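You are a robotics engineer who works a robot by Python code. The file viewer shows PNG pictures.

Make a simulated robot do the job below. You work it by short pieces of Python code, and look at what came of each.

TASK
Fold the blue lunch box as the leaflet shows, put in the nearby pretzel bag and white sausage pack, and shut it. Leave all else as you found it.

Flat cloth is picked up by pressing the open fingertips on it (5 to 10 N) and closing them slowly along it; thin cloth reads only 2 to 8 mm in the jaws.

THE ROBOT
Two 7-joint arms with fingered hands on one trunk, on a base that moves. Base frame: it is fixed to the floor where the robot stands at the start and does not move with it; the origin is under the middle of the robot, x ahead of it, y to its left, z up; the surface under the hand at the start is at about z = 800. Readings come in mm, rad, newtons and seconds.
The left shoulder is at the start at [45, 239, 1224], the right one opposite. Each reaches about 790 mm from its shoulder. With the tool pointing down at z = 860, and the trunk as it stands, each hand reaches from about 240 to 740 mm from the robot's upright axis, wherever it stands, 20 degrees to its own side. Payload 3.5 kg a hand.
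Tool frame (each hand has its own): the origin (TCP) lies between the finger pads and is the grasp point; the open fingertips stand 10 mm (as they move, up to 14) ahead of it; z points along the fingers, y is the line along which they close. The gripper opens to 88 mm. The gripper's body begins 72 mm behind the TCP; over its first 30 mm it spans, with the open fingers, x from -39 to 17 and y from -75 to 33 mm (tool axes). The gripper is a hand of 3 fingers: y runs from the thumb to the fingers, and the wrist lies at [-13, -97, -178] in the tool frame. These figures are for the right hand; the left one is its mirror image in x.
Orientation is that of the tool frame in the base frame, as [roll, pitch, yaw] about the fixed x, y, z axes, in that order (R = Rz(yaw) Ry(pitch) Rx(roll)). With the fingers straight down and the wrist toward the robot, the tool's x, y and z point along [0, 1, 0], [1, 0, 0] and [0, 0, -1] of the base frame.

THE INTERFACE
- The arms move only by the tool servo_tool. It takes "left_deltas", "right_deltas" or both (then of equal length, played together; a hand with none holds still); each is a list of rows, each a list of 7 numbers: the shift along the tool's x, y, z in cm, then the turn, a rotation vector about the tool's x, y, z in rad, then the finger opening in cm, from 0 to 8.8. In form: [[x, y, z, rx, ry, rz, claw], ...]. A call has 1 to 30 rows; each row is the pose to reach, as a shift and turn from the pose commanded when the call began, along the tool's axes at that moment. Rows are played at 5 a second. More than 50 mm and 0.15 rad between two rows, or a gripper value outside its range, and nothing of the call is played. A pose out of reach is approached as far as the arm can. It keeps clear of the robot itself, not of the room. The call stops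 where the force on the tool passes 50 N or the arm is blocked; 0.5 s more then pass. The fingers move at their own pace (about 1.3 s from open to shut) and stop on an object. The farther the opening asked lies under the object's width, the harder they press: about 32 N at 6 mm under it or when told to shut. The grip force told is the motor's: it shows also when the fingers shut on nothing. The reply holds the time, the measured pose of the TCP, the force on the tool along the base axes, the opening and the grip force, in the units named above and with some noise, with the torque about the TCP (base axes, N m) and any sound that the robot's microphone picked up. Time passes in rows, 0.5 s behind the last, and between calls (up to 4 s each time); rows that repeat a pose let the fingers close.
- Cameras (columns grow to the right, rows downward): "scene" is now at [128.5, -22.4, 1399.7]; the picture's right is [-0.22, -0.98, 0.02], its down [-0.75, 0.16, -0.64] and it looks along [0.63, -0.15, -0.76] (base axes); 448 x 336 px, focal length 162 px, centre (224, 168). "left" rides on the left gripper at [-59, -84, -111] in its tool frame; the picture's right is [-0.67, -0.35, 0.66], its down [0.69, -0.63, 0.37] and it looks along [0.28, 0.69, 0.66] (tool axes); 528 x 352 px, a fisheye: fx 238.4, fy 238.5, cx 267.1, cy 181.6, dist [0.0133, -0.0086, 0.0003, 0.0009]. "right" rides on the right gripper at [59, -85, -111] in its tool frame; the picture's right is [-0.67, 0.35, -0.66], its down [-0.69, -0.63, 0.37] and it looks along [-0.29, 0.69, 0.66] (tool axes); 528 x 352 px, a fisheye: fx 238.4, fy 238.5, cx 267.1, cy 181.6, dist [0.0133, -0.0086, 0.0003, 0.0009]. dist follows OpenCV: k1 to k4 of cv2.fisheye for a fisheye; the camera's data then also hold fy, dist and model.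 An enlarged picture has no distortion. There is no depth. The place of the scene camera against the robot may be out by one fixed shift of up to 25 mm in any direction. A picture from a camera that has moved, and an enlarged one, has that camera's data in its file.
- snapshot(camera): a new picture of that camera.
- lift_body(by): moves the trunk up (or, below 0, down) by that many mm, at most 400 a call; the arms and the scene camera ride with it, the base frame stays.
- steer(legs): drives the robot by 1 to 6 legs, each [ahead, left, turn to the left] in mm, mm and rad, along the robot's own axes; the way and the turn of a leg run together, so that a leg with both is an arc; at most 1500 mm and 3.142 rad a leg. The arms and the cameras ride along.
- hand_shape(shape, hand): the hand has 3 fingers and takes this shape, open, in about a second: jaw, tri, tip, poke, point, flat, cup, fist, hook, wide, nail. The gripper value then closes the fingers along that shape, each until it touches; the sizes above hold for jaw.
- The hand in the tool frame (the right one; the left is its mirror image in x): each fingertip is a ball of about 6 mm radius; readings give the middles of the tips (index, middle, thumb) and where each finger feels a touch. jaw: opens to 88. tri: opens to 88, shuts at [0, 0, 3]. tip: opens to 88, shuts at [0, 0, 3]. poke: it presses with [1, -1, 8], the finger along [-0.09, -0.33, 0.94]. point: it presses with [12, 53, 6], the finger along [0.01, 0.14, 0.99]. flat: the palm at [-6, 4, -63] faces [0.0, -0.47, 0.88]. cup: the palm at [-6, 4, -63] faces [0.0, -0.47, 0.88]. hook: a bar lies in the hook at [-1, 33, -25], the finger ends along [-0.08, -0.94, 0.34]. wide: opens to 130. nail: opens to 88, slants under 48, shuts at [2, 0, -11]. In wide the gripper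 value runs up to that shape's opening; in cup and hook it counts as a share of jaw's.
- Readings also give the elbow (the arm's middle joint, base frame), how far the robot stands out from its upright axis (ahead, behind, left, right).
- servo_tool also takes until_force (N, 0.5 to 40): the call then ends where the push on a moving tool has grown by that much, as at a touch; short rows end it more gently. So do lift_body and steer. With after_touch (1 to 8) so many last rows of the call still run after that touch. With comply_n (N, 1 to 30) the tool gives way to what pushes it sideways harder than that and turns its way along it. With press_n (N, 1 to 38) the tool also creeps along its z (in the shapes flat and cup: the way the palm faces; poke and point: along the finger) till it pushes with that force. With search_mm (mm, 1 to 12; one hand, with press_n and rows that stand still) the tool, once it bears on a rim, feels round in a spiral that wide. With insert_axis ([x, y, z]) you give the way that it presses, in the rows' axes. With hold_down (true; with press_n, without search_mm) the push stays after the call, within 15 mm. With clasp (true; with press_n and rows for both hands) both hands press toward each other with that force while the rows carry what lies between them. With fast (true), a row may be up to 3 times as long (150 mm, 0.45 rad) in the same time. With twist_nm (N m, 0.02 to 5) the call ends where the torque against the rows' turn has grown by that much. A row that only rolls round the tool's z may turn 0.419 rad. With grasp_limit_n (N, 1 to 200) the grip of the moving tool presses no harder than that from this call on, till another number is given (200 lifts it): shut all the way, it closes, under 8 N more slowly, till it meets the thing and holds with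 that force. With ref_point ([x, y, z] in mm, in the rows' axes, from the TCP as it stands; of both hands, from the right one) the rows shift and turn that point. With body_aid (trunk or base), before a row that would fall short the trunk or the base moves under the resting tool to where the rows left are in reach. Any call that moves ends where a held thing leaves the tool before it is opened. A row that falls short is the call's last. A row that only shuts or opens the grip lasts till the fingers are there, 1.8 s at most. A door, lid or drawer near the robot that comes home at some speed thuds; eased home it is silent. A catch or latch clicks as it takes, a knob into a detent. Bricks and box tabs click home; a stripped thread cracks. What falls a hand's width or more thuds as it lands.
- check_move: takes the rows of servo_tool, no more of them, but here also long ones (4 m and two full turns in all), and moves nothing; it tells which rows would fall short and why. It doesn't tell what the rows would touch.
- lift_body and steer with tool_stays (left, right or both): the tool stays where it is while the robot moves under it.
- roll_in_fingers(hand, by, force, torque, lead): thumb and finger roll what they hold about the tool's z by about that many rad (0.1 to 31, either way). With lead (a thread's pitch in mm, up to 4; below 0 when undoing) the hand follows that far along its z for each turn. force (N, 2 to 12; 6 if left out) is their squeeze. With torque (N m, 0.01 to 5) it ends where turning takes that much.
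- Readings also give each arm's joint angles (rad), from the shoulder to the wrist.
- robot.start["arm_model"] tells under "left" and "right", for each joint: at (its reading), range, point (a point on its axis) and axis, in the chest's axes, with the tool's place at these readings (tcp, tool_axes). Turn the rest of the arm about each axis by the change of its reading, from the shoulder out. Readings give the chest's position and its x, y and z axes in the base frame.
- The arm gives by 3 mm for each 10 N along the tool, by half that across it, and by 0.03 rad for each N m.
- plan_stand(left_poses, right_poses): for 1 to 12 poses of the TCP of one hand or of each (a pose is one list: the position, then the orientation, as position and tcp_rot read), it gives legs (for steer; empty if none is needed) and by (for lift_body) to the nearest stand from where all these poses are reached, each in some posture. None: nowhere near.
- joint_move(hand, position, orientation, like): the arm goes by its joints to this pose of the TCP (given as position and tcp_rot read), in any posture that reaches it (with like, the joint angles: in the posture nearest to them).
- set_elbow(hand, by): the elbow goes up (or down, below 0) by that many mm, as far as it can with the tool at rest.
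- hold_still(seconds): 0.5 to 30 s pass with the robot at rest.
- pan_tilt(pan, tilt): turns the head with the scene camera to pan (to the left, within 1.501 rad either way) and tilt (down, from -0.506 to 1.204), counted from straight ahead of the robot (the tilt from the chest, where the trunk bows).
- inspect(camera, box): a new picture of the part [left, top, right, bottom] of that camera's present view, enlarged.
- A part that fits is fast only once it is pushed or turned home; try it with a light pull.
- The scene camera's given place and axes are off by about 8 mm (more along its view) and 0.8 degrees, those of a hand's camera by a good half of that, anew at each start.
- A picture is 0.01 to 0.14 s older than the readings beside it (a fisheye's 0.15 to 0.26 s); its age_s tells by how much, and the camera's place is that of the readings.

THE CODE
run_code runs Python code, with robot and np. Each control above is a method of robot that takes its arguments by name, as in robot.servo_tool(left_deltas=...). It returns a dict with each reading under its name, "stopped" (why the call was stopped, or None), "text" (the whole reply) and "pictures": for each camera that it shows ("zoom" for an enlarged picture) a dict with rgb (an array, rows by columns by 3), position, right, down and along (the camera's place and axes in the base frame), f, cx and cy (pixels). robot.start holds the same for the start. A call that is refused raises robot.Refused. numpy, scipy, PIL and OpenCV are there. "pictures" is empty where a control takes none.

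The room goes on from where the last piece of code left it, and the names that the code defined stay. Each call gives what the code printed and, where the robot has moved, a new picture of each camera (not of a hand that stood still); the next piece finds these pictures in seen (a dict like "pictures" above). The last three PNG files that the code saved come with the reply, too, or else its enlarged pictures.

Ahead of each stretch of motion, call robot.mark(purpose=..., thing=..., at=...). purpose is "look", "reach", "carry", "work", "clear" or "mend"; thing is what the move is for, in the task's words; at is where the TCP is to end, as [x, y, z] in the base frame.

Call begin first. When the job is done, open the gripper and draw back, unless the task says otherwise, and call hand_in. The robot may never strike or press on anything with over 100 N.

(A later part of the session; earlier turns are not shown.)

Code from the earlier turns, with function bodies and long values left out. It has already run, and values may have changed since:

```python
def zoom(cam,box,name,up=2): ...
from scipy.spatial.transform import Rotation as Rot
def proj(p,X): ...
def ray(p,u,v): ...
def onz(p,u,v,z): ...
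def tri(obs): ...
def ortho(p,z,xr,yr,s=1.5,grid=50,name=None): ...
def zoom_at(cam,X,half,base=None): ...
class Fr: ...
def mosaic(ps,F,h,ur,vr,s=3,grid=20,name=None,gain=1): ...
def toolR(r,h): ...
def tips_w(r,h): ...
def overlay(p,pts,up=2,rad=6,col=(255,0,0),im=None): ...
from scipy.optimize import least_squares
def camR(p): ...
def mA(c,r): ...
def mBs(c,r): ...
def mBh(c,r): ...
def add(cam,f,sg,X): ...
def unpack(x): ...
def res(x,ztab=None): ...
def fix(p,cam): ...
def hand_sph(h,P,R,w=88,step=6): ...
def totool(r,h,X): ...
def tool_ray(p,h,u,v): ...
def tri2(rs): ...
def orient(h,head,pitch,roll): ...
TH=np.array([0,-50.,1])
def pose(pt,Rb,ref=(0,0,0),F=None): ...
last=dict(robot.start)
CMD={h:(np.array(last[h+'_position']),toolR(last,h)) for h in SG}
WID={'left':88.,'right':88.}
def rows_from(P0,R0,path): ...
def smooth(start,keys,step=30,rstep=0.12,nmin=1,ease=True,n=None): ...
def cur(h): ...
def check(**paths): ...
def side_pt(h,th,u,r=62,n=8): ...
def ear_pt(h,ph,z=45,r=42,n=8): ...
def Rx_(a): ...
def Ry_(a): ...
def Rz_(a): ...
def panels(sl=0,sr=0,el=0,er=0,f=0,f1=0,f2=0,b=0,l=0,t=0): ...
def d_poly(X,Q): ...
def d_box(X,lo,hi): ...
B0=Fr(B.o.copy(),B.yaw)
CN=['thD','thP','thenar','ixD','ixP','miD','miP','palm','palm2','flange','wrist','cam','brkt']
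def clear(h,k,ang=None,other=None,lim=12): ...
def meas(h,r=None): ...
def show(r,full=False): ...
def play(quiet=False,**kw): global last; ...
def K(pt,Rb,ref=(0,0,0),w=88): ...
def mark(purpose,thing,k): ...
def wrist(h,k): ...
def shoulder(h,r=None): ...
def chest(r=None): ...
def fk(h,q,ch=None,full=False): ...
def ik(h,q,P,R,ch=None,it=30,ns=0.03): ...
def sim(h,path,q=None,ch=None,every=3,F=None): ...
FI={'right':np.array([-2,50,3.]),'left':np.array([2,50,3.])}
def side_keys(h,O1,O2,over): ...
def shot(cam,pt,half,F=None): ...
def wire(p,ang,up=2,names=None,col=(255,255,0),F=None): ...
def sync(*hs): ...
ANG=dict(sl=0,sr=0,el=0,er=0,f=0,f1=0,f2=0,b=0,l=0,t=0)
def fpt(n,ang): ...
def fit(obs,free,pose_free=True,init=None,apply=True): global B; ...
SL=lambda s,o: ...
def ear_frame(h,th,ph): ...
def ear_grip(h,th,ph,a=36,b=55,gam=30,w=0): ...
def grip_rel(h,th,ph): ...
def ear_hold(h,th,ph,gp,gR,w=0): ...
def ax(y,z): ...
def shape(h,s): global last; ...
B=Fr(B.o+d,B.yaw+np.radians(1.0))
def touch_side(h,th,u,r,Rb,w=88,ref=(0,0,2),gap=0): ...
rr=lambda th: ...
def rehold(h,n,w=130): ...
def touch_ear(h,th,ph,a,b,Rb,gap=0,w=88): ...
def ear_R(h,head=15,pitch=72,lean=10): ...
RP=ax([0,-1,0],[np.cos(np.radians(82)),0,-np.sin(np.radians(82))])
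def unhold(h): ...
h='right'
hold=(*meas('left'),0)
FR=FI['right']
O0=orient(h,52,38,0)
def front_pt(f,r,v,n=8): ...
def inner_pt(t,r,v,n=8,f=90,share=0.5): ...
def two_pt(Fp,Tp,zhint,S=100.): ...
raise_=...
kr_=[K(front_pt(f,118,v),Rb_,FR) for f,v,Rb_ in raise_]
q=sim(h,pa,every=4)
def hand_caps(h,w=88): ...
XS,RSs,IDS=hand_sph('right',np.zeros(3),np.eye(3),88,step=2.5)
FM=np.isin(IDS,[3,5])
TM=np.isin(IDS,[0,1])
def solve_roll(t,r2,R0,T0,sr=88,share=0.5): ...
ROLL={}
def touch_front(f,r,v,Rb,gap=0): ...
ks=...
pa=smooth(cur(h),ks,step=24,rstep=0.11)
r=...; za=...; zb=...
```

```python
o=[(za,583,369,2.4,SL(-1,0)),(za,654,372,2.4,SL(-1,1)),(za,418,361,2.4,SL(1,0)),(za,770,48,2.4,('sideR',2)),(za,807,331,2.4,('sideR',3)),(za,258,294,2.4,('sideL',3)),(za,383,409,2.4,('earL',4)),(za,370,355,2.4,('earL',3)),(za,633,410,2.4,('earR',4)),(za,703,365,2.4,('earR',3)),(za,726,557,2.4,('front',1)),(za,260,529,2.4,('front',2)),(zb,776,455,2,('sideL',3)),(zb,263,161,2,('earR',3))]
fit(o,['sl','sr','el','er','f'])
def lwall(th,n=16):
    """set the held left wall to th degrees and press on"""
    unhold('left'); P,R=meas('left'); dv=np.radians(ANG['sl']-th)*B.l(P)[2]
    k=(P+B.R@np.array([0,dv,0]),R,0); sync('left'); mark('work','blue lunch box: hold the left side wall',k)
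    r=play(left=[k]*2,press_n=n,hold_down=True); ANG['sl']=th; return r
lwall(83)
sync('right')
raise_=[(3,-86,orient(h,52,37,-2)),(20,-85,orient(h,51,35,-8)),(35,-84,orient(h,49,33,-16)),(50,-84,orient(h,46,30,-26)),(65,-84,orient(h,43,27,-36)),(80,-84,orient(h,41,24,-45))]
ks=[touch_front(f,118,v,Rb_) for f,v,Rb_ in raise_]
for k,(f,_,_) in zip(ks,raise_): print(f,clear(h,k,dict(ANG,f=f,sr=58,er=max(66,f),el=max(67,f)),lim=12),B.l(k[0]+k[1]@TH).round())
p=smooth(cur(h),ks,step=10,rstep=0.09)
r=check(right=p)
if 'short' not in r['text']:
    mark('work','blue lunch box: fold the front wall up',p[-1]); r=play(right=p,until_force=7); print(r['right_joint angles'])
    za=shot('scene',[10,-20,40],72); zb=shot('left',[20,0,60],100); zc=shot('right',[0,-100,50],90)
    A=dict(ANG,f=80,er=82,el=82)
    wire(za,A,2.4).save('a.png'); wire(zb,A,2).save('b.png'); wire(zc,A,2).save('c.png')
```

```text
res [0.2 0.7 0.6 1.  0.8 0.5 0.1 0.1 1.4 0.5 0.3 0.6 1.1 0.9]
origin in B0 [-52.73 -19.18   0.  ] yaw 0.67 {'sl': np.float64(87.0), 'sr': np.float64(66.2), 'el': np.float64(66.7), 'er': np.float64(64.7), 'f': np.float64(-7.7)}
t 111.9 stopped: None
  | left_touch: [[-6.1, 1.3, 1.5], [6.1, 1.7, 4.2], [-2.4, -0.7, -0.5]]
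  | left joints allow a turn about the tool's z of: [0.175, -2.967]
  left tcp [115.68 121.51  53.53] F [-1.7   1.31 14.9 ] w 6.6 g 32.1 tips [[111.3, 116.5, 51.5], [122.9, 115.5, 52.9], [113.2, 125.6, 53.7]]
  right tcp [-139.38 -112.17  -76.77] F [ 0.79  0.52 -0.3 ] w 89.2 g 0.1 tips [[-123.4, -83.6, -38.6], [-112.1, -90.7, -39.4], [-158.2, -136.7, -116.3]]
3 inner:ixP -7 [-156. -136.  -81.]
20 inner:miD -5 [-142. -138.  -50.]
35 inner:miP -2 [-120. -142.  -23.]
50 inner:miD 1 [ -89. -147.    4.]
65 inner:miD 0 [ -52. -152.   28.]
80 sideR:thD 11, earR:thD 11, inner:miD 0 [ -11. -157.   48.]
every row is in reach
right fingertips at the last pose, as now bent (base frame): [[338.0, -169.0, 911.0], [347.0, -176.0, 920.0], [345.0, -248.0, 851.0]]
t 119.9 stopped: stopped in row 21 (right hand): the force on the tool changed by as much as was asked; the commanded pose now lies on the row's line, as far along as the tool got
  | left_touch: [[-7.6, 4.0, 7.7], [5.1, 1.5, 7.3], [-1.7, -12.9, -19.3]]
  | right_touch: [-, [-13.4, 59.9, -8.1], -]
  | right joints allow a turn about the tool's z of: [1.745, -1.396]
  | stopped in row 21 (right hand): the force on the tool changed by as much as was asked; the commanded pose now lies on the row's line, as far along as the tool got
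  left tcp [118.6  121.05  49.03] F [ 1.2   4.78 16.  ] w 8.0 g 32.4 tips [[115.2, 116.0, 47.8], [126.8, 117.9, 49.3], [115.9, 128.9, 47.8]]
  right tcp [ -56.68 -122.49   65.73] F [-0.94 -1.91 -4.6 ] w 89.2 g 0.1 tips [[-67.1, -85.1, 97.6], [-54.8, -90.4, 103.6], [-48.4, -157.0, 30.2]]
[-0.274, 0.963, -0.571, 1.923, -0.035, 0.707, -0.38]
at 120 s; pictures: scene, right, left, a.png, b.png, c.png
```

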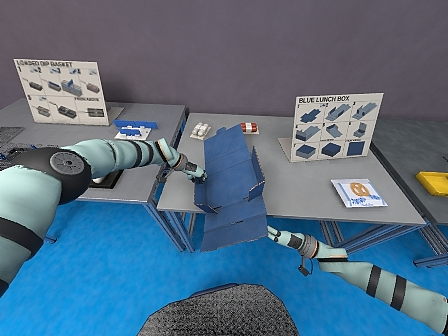

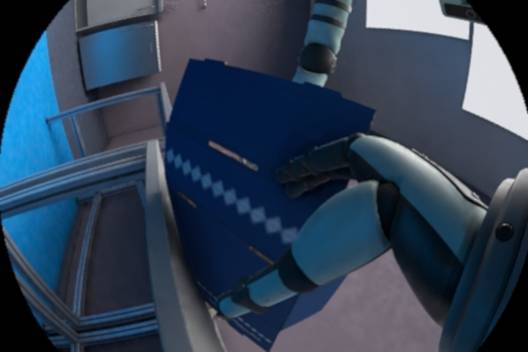

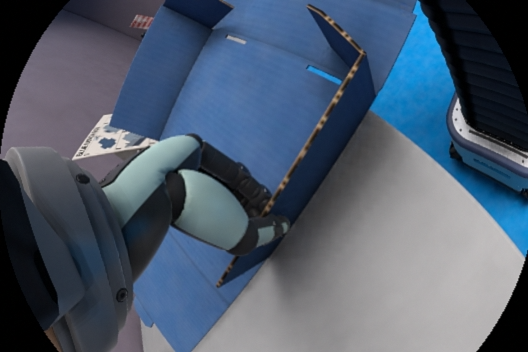

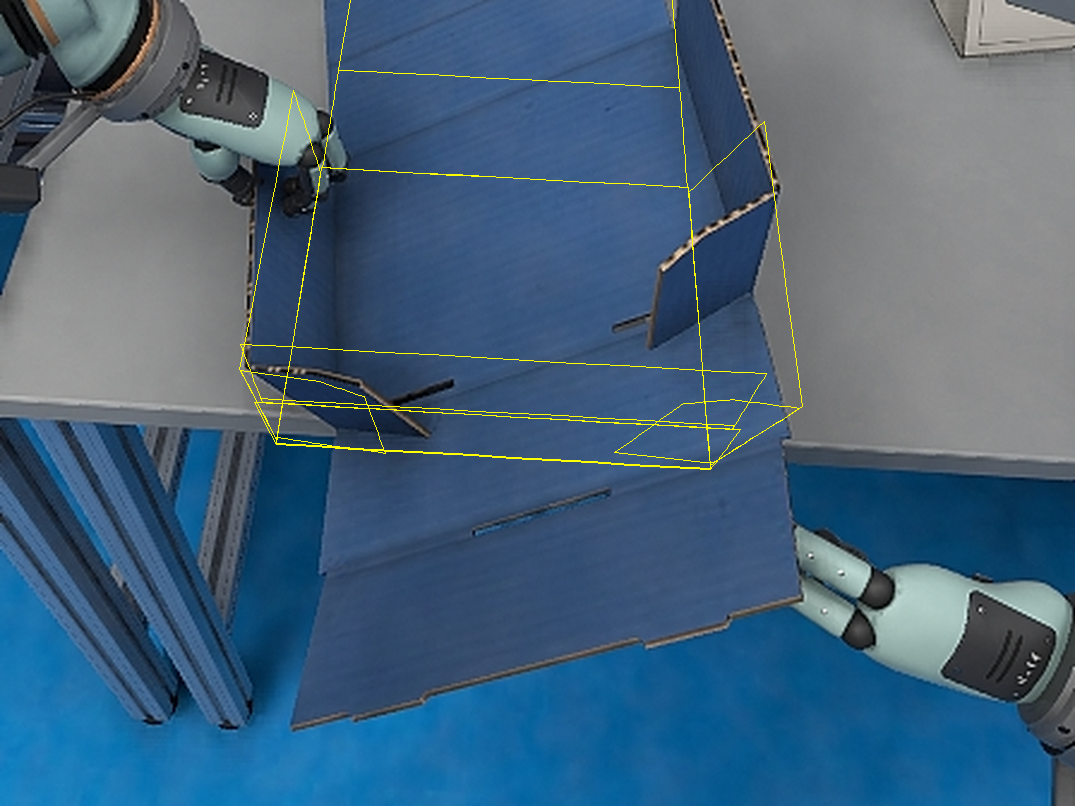

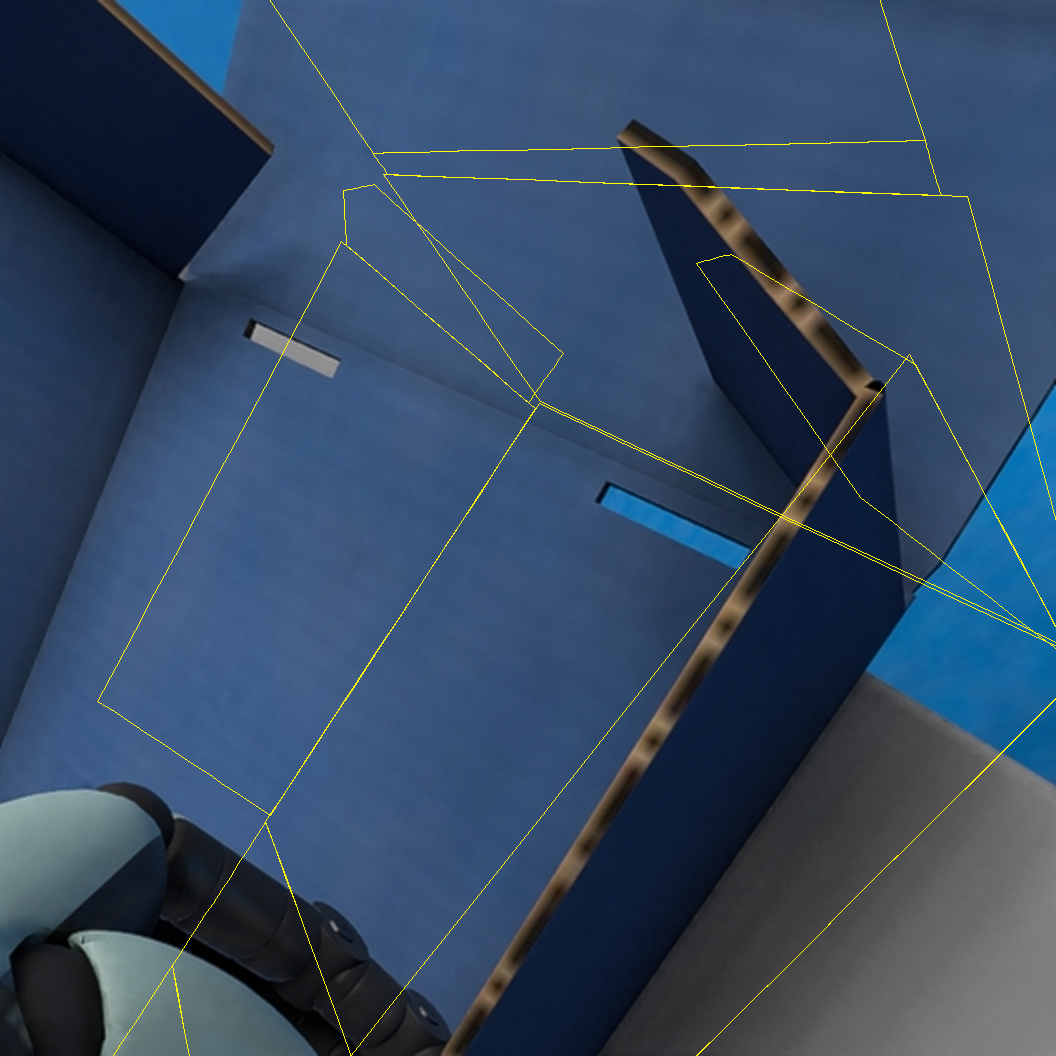

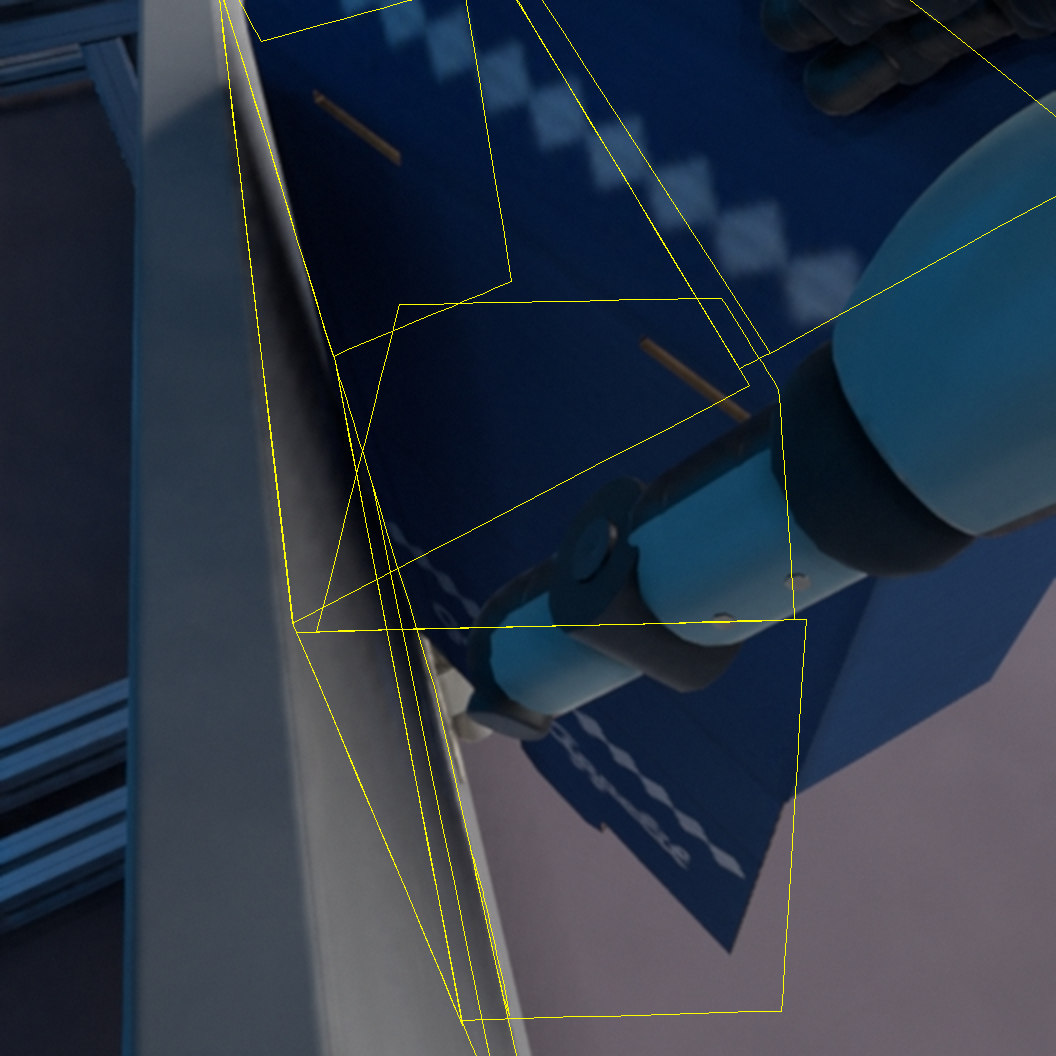

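```python
sync('right')
kb=[touch_front(f,118,v,Rb_) for f,v,Rb_ in raise_[:4][::-1]]+[K([-112,-88,-24],O0,FR)]
p=smooth(cur(h),kb,step=13,rstep=0.1)
mark('mend','blue lunch box: lower the blank to the table',p[-1]); r=play(right=p)
za=shot('scene',[10,-20,40],80); zb=shot('left',[20,0,30],100)
wire(za,None,2.4).save('a.png'); wire(zb,None,2).save('b.png')
wire(shot('scene',[380,30,0],50),None,2.4).save('c.png')
```

```text
t 123.2 stopped: None
  | left_touch: [[-6.4, 2.7, 4.5], [4.5, 2.0, 6.2], [-3.3, -3.5, -2.2]]
  | right_touch: [-, [-9.3, 59.5, -39.1], -]
  | right joints allow a turn about the tool's z of: [1.396, -6.283]
  left tcp [118.42 118.62  49.23] F [ 1.7  -2.86 16.5 ] w 7.8 g 32.3 tips [[114.5, 113.8, 47.2], [126.2, 113.4, 48.9], [115.9, 125.8, 48.2]]
  right tcp [-133.82 -111.3   -59.37] F [-0.19 -0.46 -0.4 ] w 89.2 g 0.1 tips [[-118.0, -82.9, -21.0], [-105.5, -91.8, -21.3], [-152.4, -135.7, -99.1]]
at 123 s; pictures: scene, right, a.png, b.png, c.png
```

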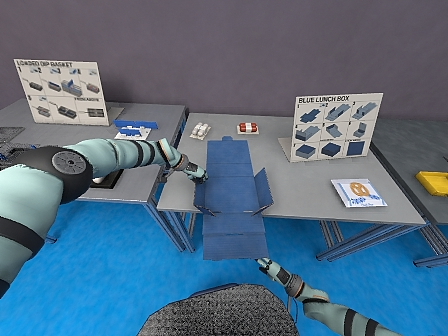

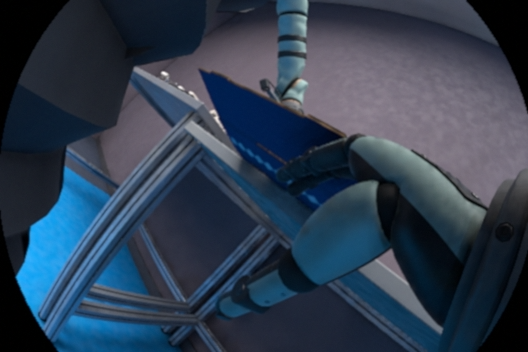

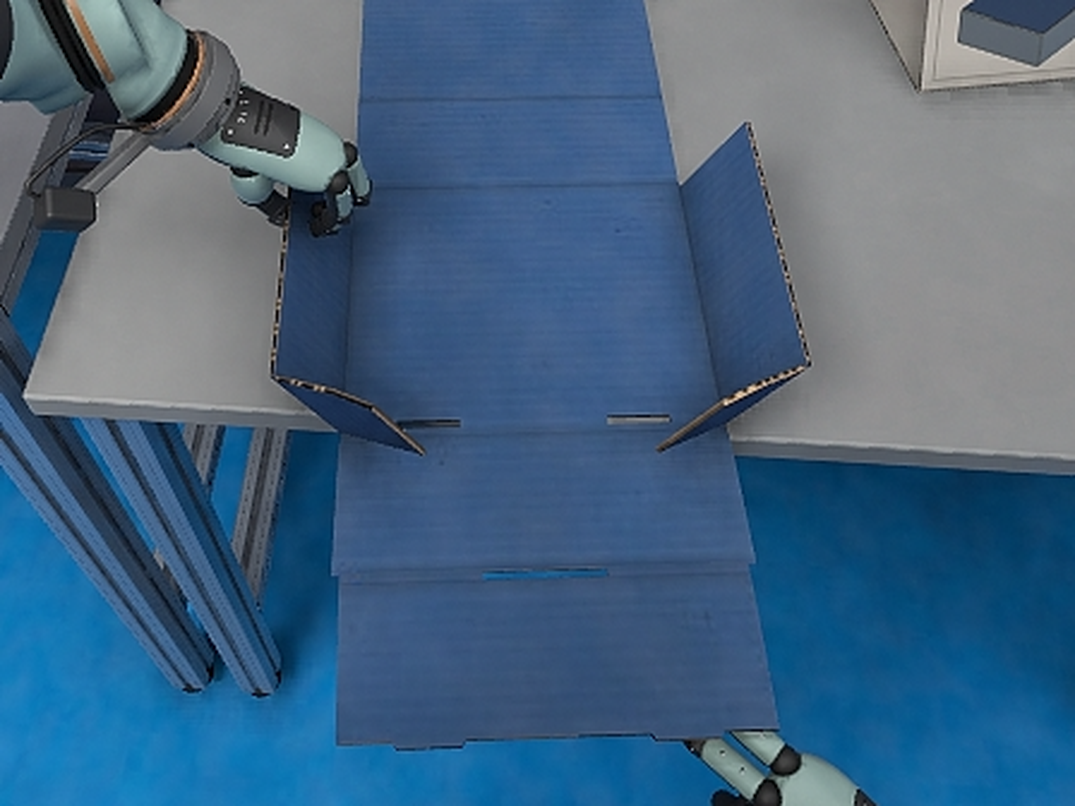

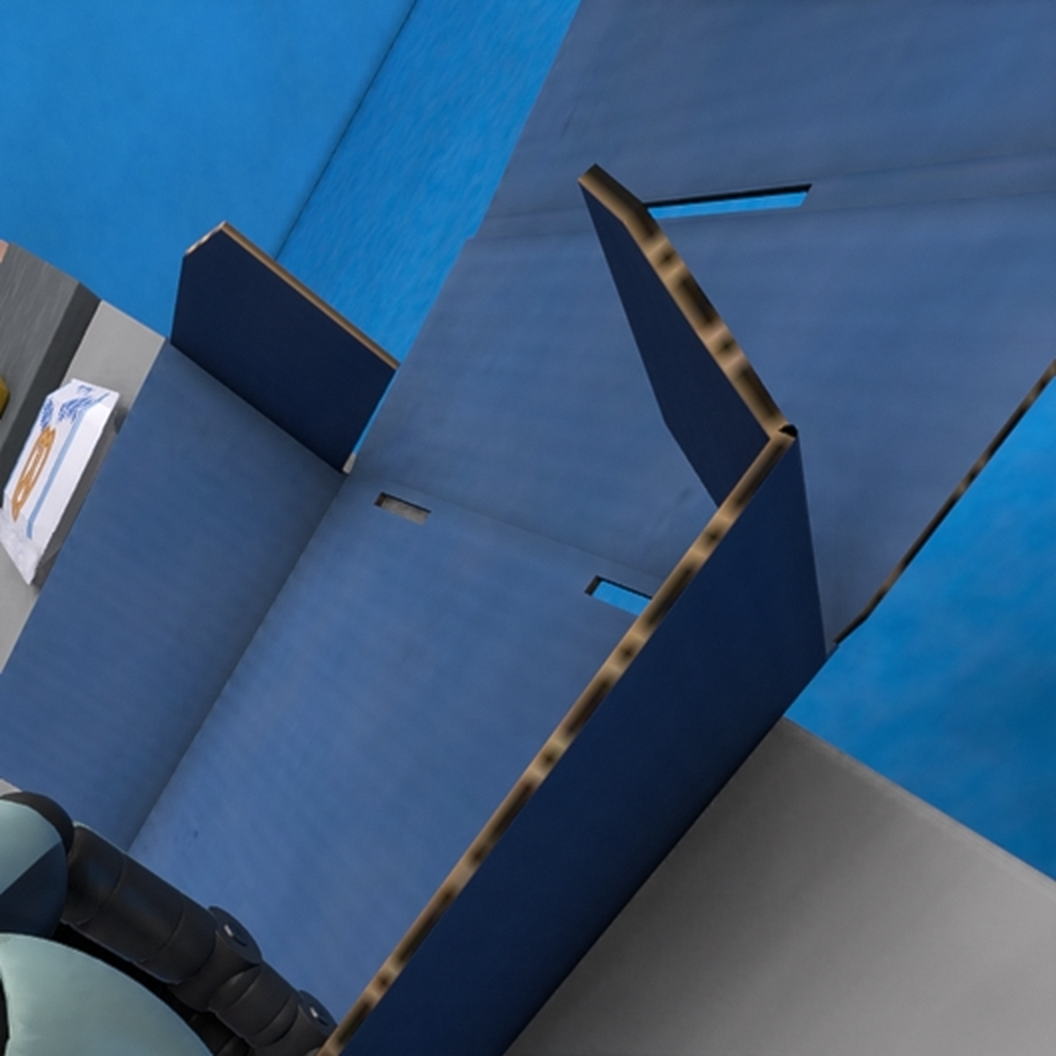

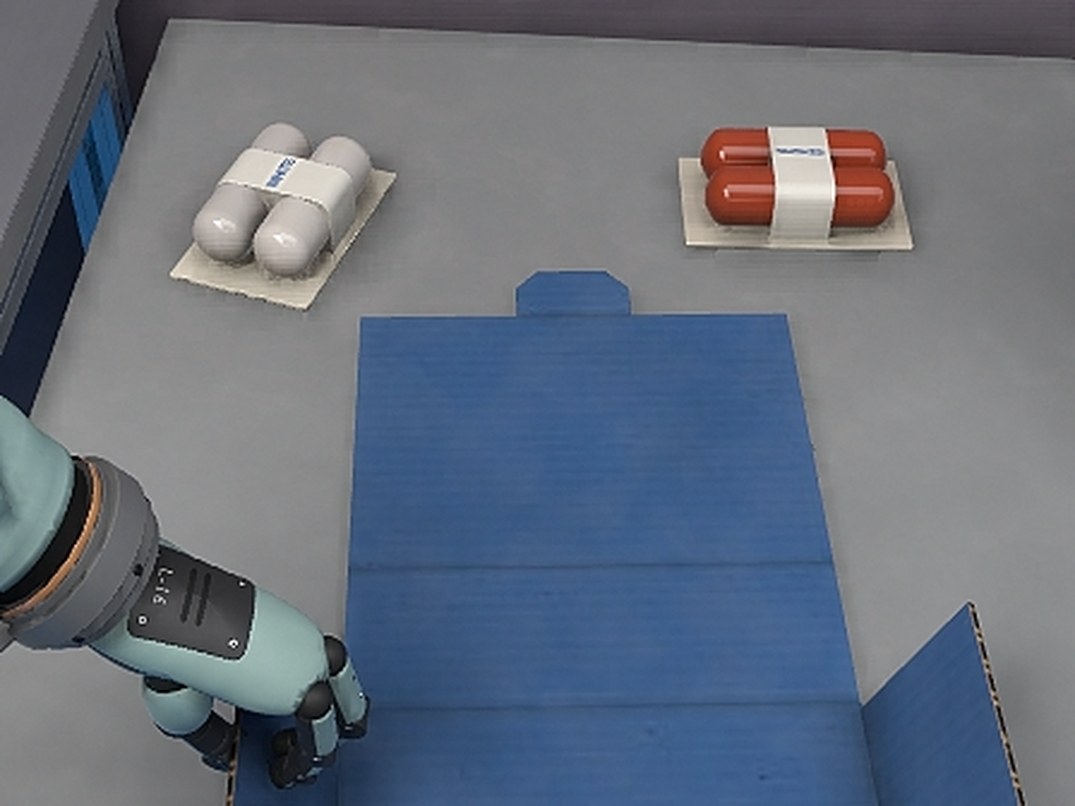

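```python
o=[(za,608,415,2.4,SL(-1,0)),(za,670,414,2.4,SL(-1,1)),(za,461,420,2.4,SL(1,0)),(za,747,123,2.4,('sideR',2)),(za,808,364,2.4,('sideR',3)),(za,275,375,2.4,('sideL',3)),(za,425,453,2.4,('earL',4)),(za,375,406,2.4,('earL',3)),(za,658,449,2.4,('earR',4)),(za,720,401,2.4,('earR',3)),(za,755,565,2.4,('front',1)),(za,332,574,2.4,('front',2)),(za,680,185,2.4,('sideR',1)),(za,778,728,2.4,('inner',1)),(za,337,744,2.4,('inner',2)),(zb,777,430,2,('sideL',3)),(zb,226,222,2,('earR',3)),(zb,594,576,2,SL(1,0)),(zb,381,492,2,SL(-1,1))]
fit(o,['sl','sr','el','er','f','f1'],init=dict(sl=72,f=5))
print('edge',B.l(B0.w([-39.7,155,0])),B.l(B0.w([-37,-200,0])),'ltable',B.l(B0.w([-42,278,57])))
print(B.l(shoulder('left')),B.l(shoulder('right')),B.l([-0.7,4.5,800]))
print(B.l(tips_w(last,'left')),B.l(tips_w(last,'right')))
```

```text
res [1.4 1.1 0.5 1.1 1.2 1.1 0.2 0.4 1.2 0.7 1.  0.9 2.7 0.9 0.6 1.6 0.9 3.7 3.8]
origin in B0 [-40.33 -41.18   0.  ] yaw 5.48 {'sl': np.float64(67.3), 'sr': np.float64(66.5), 'el': np.float64(67.0), 'er': np.float64(65.2), 'f': np.float64(1.9), 'f1': np.float64(7.8)}
edge [ 19.35 195.22   0.  ] [ -11.85 -158.41    0.  ] ltable [ 28.8  317.88  57.  ]
[-420.95  290.7   421.14] [-336.22 -179.73  420.47] [-419.37   53.93   -2.67]
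[[113.41 126.84  47.23]
 [125.03 125.5   48.88]
 [115.75 138.71  48.18]] [[-134.8   -49.6   -21.01]
 [-123.04  -59.56  -21.27]
 [-173.49  -99.35  -99.11]]
at 123 s; pictures: none, as the robot has not moved
```

```python
unhold('left'); WID['left']=0; P,R=CMD['left']; Pl=B.l(P); Rl=B.R.T@R
for head,u,v in ((75,105,15),(70,108,18),(65,112,20),(60,116,20),(55,120,22)):
    k=K([u,v,-5],orient('left',head,88.5,0),w=130)
    print(head,u,v,int(np.linalg.norm(wrist('left',k)-shoulder('left'))),[clear('left',k,dict(ANG,f=f,f1=8,el=max(67,f)),lim=14) for f in (75,85)])
    r=robot.check_move(left_deltas=rows_from(P,R,[K(Pl+[0,0,45],Rl,w=50),K([u,v+30,80],orient('left',head,88.5,0),w=100),k])); print('   ',r['text'].split('\n')[0])
```

```text
75 105 15 596 ['table:thD 0, base:thD -2', 'table:thD 0, base:thD -2, inner:cam 7']
    every row is in reach
70 108 18 590 ['table:thD 0, base:thD -2', 'table:thD 0, base:thD -2, inner:cam 4']
    every row is in reach
65 112 20 587 ['table:thD 0, base:thD -2', 'table:thD 0, base:thD -2, inner:cam 2']
    every row is in reach
60 116 20 584 ['table:thD 0, base:thD -2, back:miD 13', 'table:thD 0, base:thD -2, inner:cam 1, back:miD 13']
    every row is in reach
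55 120 22 581 ['table:thD 0, base:thD -2, back:miD 5', 'table:thD 0, base:thD -2, inner:cam 1, back:miD 5']
    every row is in reach
at 123 s; pictures: scene
```

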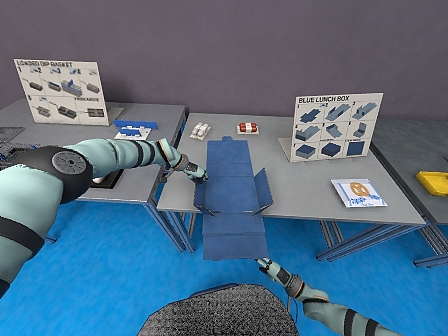

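```python
RH=orient('left',75,88.5,0); kh=K([112,15,-2],RH,w=130)
p=[K(Pl+[0,0,4],Rl,w=20),K(Pl+[0,0,10],Rl,w=42)]
p+=smooth(p[-1],[K(Pl+[0,-2,42],Rl,w=50),K([114,70,88],orient('left',82,86,0),w=95),K([112,22,45],RH,w=130),kh],step=24)
print([clear('left',k,ANG,lim=5) for k in p])
r=check(left=p)
if 'short' not in r['text']:
    mark('mend','blue lunch box: hold the base down',kh); r=play(left=p)
    if not r['stopped']:
        k=K([112,15,-4],RH,w=130); r=play(left=[k]*4,press_n=16,hold_down=True); print(r['left_joint angles'],r['left_wrist_torque'])
        za=shot('scene',[10,-20,40],80); wire(za,ANG,2.4).save('a.png')
```

```text
['', '', '', '', '', '', '', '', '', '', '', 'table:thD 3, base:thD 1']
left hand would fall short: row 12 (row 12: the arm is stretched; short by 7.0 mm and 0.0 rad; the last pose is in reach with the trunk moved by -100.0 mm; with body_aid the robot looks for a place from which the rows are in reach)
left fingertips at the last pose, as now bent (base frame): [[510.0, -128.0, 795.0], [522.0, -128.0, 795.0], [510.0, -117.0, 795.0]]
at 123 s; pictures: scene
```

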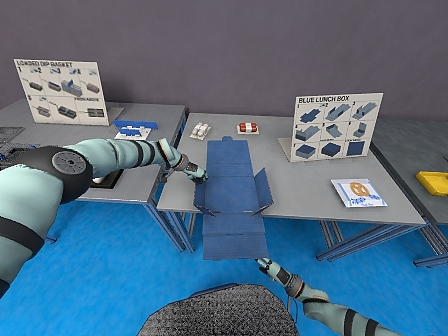

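```python
RH=orient('left',70,88.5,0); kh=K([104,22,-2],RH,w=130)
p=[K(Pl+[0,0,4],Rl,w=20),K(Pl+[0,0,10],Rl,w=42)]
p+=smooth(p[-1],[K(Pl+[0,-2,42],Rl,w=50),K([110,74,88],orient('left',80,86,0),w=95),K([105,28,45],RH,w=130),kh],step=24)
print([clear('left',k,ANG,lim=5) for k in p], clear('left',kh,dict(ANG,f=78,f1=8,el=80),lim=20))
r=check(left=p+[K([104,22,-12],RH,w=130)])
if 'short' not in r['text']:
    mark('mend','blue lunch box: hold the base down',kh); r=play(left=p)
    if not r['stopped']:
        k=K([104,22,-4],RH,w=130); r=play(left=[k]*4,press_n=16,hold_down=True); print(r['left_joint angles'],r['left_wrist_torque'])
        za=shot('scene',[10,-20,40],80); wire(za,ANG,2.4).save('a.png')
```

```text
['', '', '', '', '', '', '', '', '', '', '', 'table:thD 3, base:thD 1'] table:thD 3, base:thD 1, sideL:thD 17, earL:cam 17, inner:cam 14
every row is in reach
left fingertips at the last pose, as now bent (base frame): [[504.0, -119.0, 785.0], [516.0, -118.0, 785.0], [503.0, -108.0, 785.0]]
t 126.1 stopped: None
  | left_touch: [[-7.7, 69.6, -3.9], -, [1.6, -67.7, -6.1]]
  | left joints allow a turn about the tool's z of: [0.0, -0.524]
  left tcp [101.47  25.2   -4.37] F [ 1.32 -2.81  4.6 ] w 123.8 g 0.1 tips [[118.8, -37.7, 4.3], [134.6, -38.6, 7.2], [79.2, 89.7, 4.9]]
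  right tcp [-153.3   -76.17  -59.67] F [-0.64  0.19 -0.2 ] w 89.2 g 0.0 tips [[-135.1, -49.1, -21.4], [-123.3, -59.1, -21.6], [-174.0, -98.9, -99.3]]
t 127.4 stopped: None
  | left_touch: [[-5.3, 69.7, -8.0], [7.0, 78.3, -7.8], [-0.7, -72.6, -9.8]]
  | right_touch: [-, [-10.1, 59.0, -39.3], -]
  | left joints allow a turn about the tool's z of: [0.0, -0.524]
  left tcp [103.9   26.35  -9.87] F [ 2.38  0.33 18.5 ] w 129.8 g 0.0 tips [[121.4, -41.3, 2.5], [135.6, -40.4, 4.1], [80.6, 93.2, 3.3]]
  right tcp [-152.93  -76.51  -59.37] F [-0.1  -0.02 -0.2 ] w 89.2 g 0.0 tips [[-134.7, -49.5, -21.1], [-124.0, -58.1, -21.3], [-173.6, -99.3, -99.0]]
[1.44, -0.065, -2.22, 0.51, -0.208, 0.621, 1.641] [-0.09, -0.06, -0.37]
at 127 s; pictures: scene, left, a.png
```

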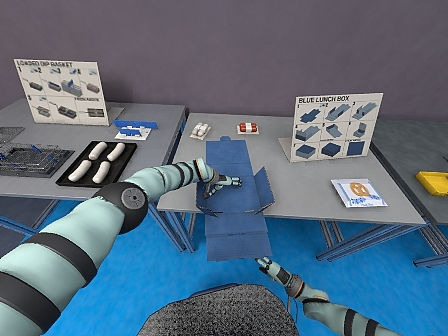

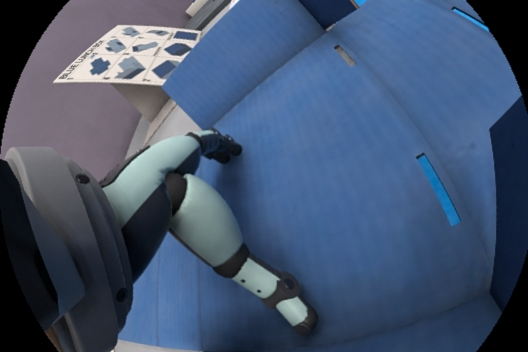

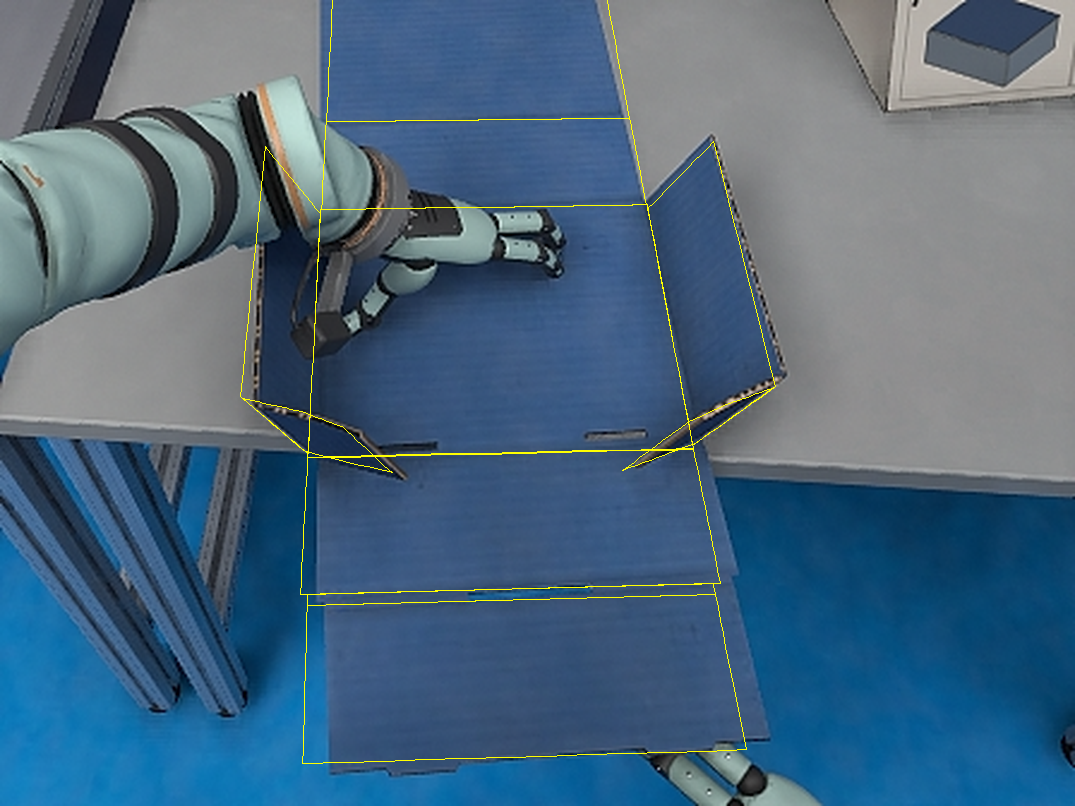

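```python
o=[(za,586,432,2.4,SL(-1,0)),(za,647,430,2.4,SL(-1,1)),(za,438,443,2.4,SL(1,0)),(za,712,136,2.4,('sideR',2)),(za,784,373,2.4,('sideR',3)),(za,258,402,2.4,('sideL',3)),(za,405,477,2.4,('earL',4)),(za,360,432,2.4,('earL',3)),(za,738,574,2.4,('front',1)),(za,317,601,2.4,('front',2)),(za,649,203,2.4,('sideR',1)),(za,769,738,2.4,('inner',1)),(za,330,772,2.4,('inner',2))]
fit(o,['sl','sr','el','f','f1'])
sync('right'); hold=(*meas('left'),130); print(B.l(tips_w(last,'right')))
raise_=[(8,-66,orient(h,50,36,-4)),(22,-74,orient(h,49,34,-10)),(36,-78,orient(h,47,32,-17)),(50,-80,orient(h,45,30,-26)),(64,-82,orient(h,43,27,-35)),(77,-83,orient(h,41,24,-43))]
ks=[touch_front(f,r_,v,Rb_) for (f,v,Rb_),r_ in zip(raise_,(124,121,118,118,118,118))]
for k,(f,_,_) in zip(ks,raise_): print(f,clear(h,k,dict(ANG,f=f,f1=4,sr=58,er=max(66,f),el=max(67,f)),hold,lim=12),B.l(k[0]+k[1]@TH).round())
p=smooth(cur(h),ks,step=10,rstep=0.09)
r=check(right=p)
if 'short' not in r['text']:
    mark('work','blue lunch box: fold the front wall up',p[-1]); r=play(right=p,until_force=6); print(r['right_joint angles'])
    za=shot('scene',[10,-20,40],72); zb=shot('left',[20,-40,60],100); zc=shot('right',[0,-100,50],90)
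    A=dict(ANG,f=77,f1=0,er=80,el=80)
    wire(za,A,2.4).save('a.png'); wire(zb,A,2).save('b.png'); wire(zc,A,2).save('c.png')
```

```text
res [0.8 0.2 1.1 1.2 1.5 0.8 1.  0.4 0.8 1.1 0.7 0.6 0.5]
origin in B0 [-38.59 -48.09   0.  ] yaw 7.5 {'sl': np.float64(68.5), 'sr': np.float64(67.1), 'el': np.float64(65.9), 'f': np.float64(1.9), 'f1': np.float64(6.4)}
[[-137.2   -37.61  -21.08]
 [-126.83  -46.61  -21.3 ]
 [-177.82  -86.    -99.05]]
8 inner:miP -8 [-159. -115.  -71.]
22 inner:miP -2 [-142. -127.  -46.]
36 inner:miP 3 [-119. -135.  -22.]
50 inner:miD 3 [ -90. -143.    4.]
64 inner:miD 3 [ -55. -150.   26.]
77 inner:miD 3 [ -20. -154.   44.]
every row is in reach
right fingertips at the last pose, as now bent (base frame): [[348.0, -204.0, 909.0], [357.0, -210.0, 917.0], [362.0, -281.0, 845.0]]
t 136.2 stopped: None
  | left_touch: [-, [7.6, 73.7, -4.9], [1.1, -71.9, -9.2]]
  | right_touch: [-, [-12.9, 52.7, 9.7], -]
  | right joints allow a turn about the tool's z of: [1.92, -1.571]
  left tcp [105.23  27.19  -5.87] F [-1.15 -0.47 16.8 ] w 129.1 g 0.0 tips [[122.5, -41.7, 7.9], [135.5, -36.2, 6.2], [82.6, 95.7, 5.6]]
  right tcp [ -30.43 -119.82   78.23] F [-1.03  0.15  0.3 ] w 89.2 g 0.1 tips [[-43.8, -81.4, 107.8], [-32.0, -85.3, 115.1], [-18.9, -155.4, 44.8]]
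[-0.091, 1.077, -0.593, 1.752, -0.159, 0.923, -0.29]
at 136 s; pictures: scene, right, a.png, b.png, c.png
```

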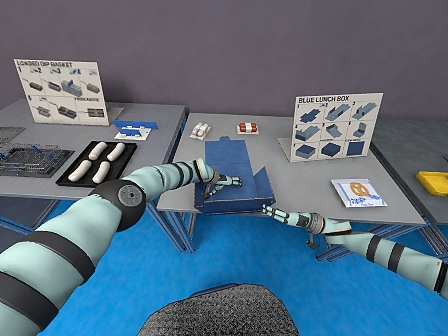

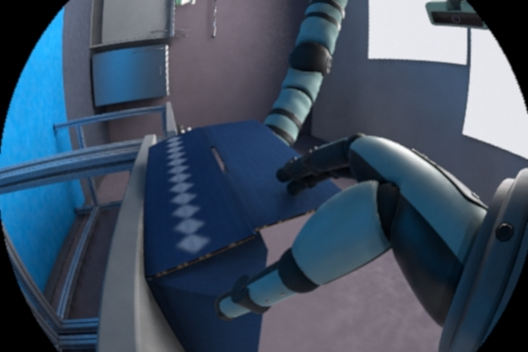

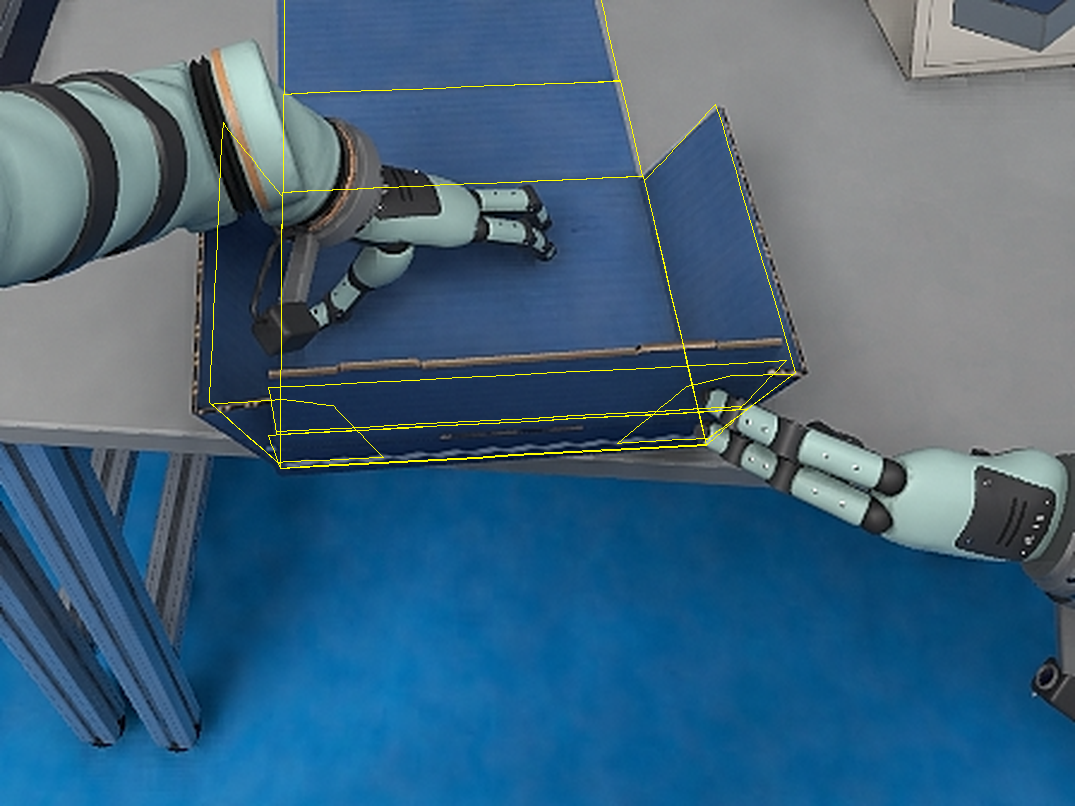

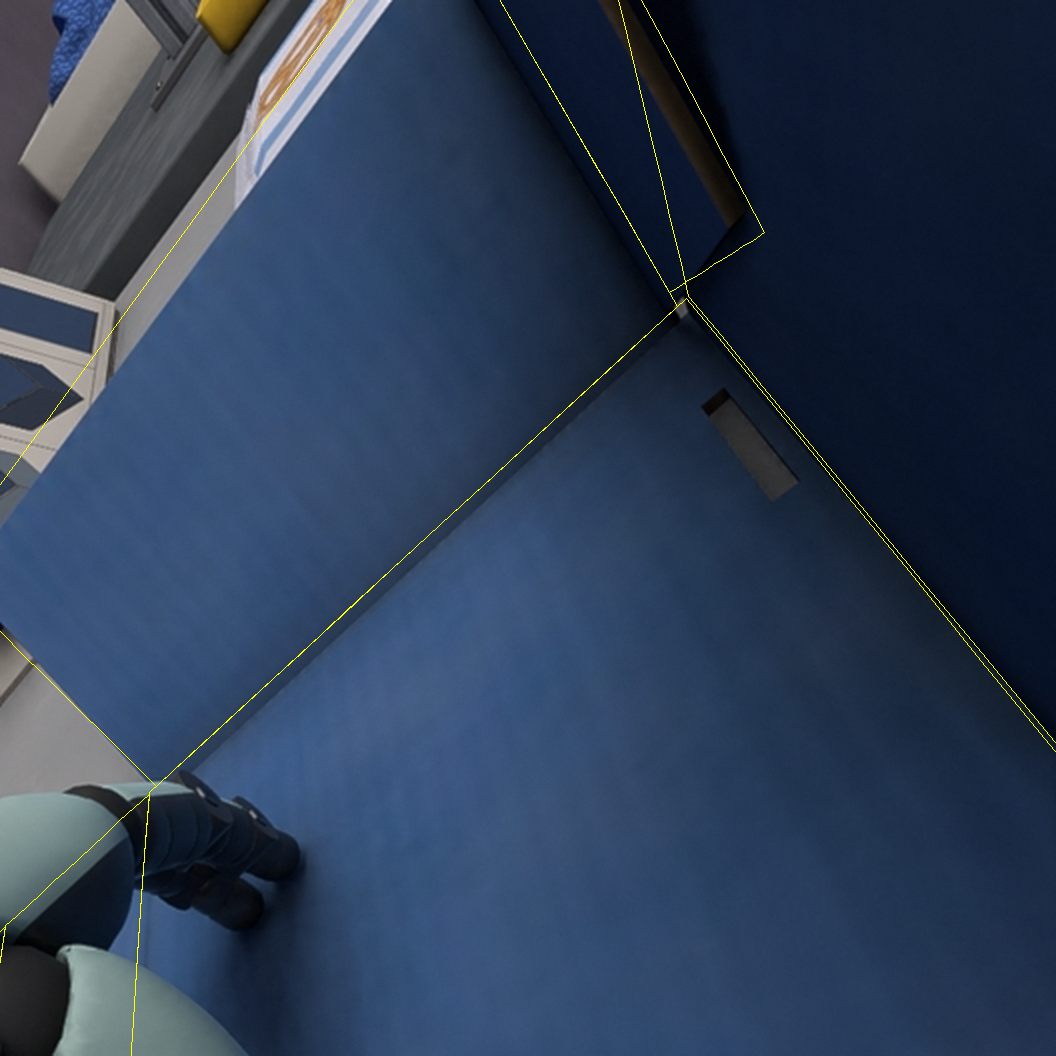

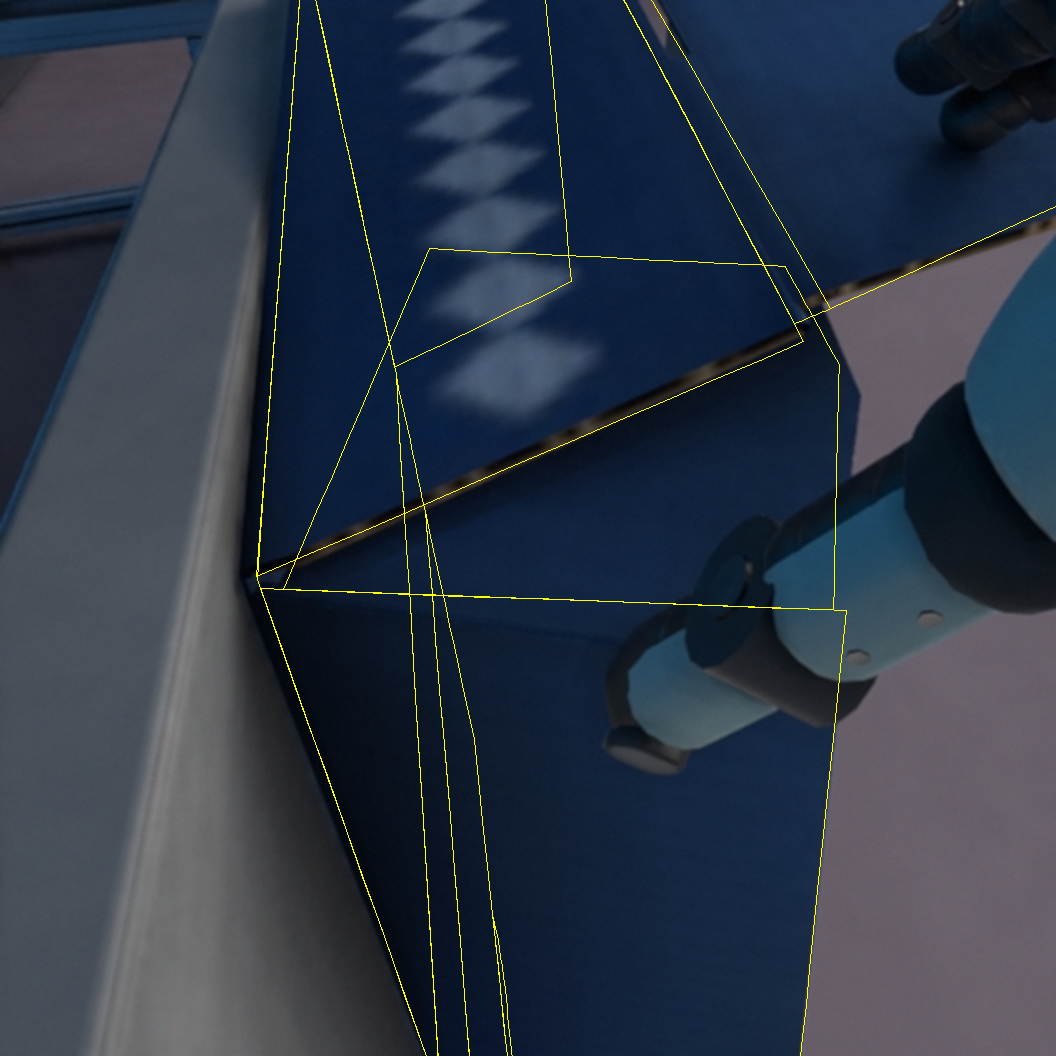

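```python
sync('right')
kb=[touch_front(f,118,v,Rb_) for f,v,Rb_ in (raise_[4],raise_[3])]+[touch_front(38,118,-78,raise_[2][2])]
p=smooth(cur('right'),kb,step=16,rstep=0.11)
mark('work','blue lunch box: front wall',p[-1]); r=play(right=p,quiet=True)
unhold('left'); WID['left']=130; Pl=B.l(CMD['left'][0])
ks=[K(Pl+[0,2,28],RH,w=130),K([112,75,90],orient('left',80,86,0),w=90),K([117,130,100],RP,w=52),K([118,134,55],RP,w=52)]
pl=smooth(cur('left'),ks,step=24)
print([clear('left',k,dict(ANG,f=45,sl=65),lim=6) for k in pl])
r=check(left=pl+[K([118,112,45],RP,w=0)])
if 'short' not in r['text']:
    mark('reach','blue lunch box: left side wall',pl[-1]); r=play(left=pl)
    za=shot('scene',[10,-20,40],72); zb=shot('left',[60,112,50],100)
    wire(za,None,2.4).save('a.png'); wire(zb,None,2).save('b.png')
```

```text
['base:thD 5', '', '', '', '', '', '', '', '', '', '']
every row is in reach
left fingertips at the last pose, as now bent (base frame): [[517.0, -104.0, 857.0], [531.0, -106.0, 858.0], [542.0, 36.0, 860.0]]
t 141.4 stopped: None
  | left joints allow a turn about the tool's z of: [0.524, -2.967]
  left tcp [114.42 133.28  53.83] F [ 0.17 -0.48  0.3 ] w 49.3 g 0.1 tips [[110.2, 101.8, 49.6], [124.7, 101.4, 51.0], [114.2, 166.4, 52.4]]
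  right tcp [-110.44 -105.77   21.03] F [ 0.07  0.21 -0.8 ] w 89.2 g 0.1 tips [[-106.7, -73.4, 59.3], [-93.8, -79.6, 60.9], [-116.9, -134.5, -19.6]]
at 141 s; pictures: scene, right, left, a.png, b.png
```

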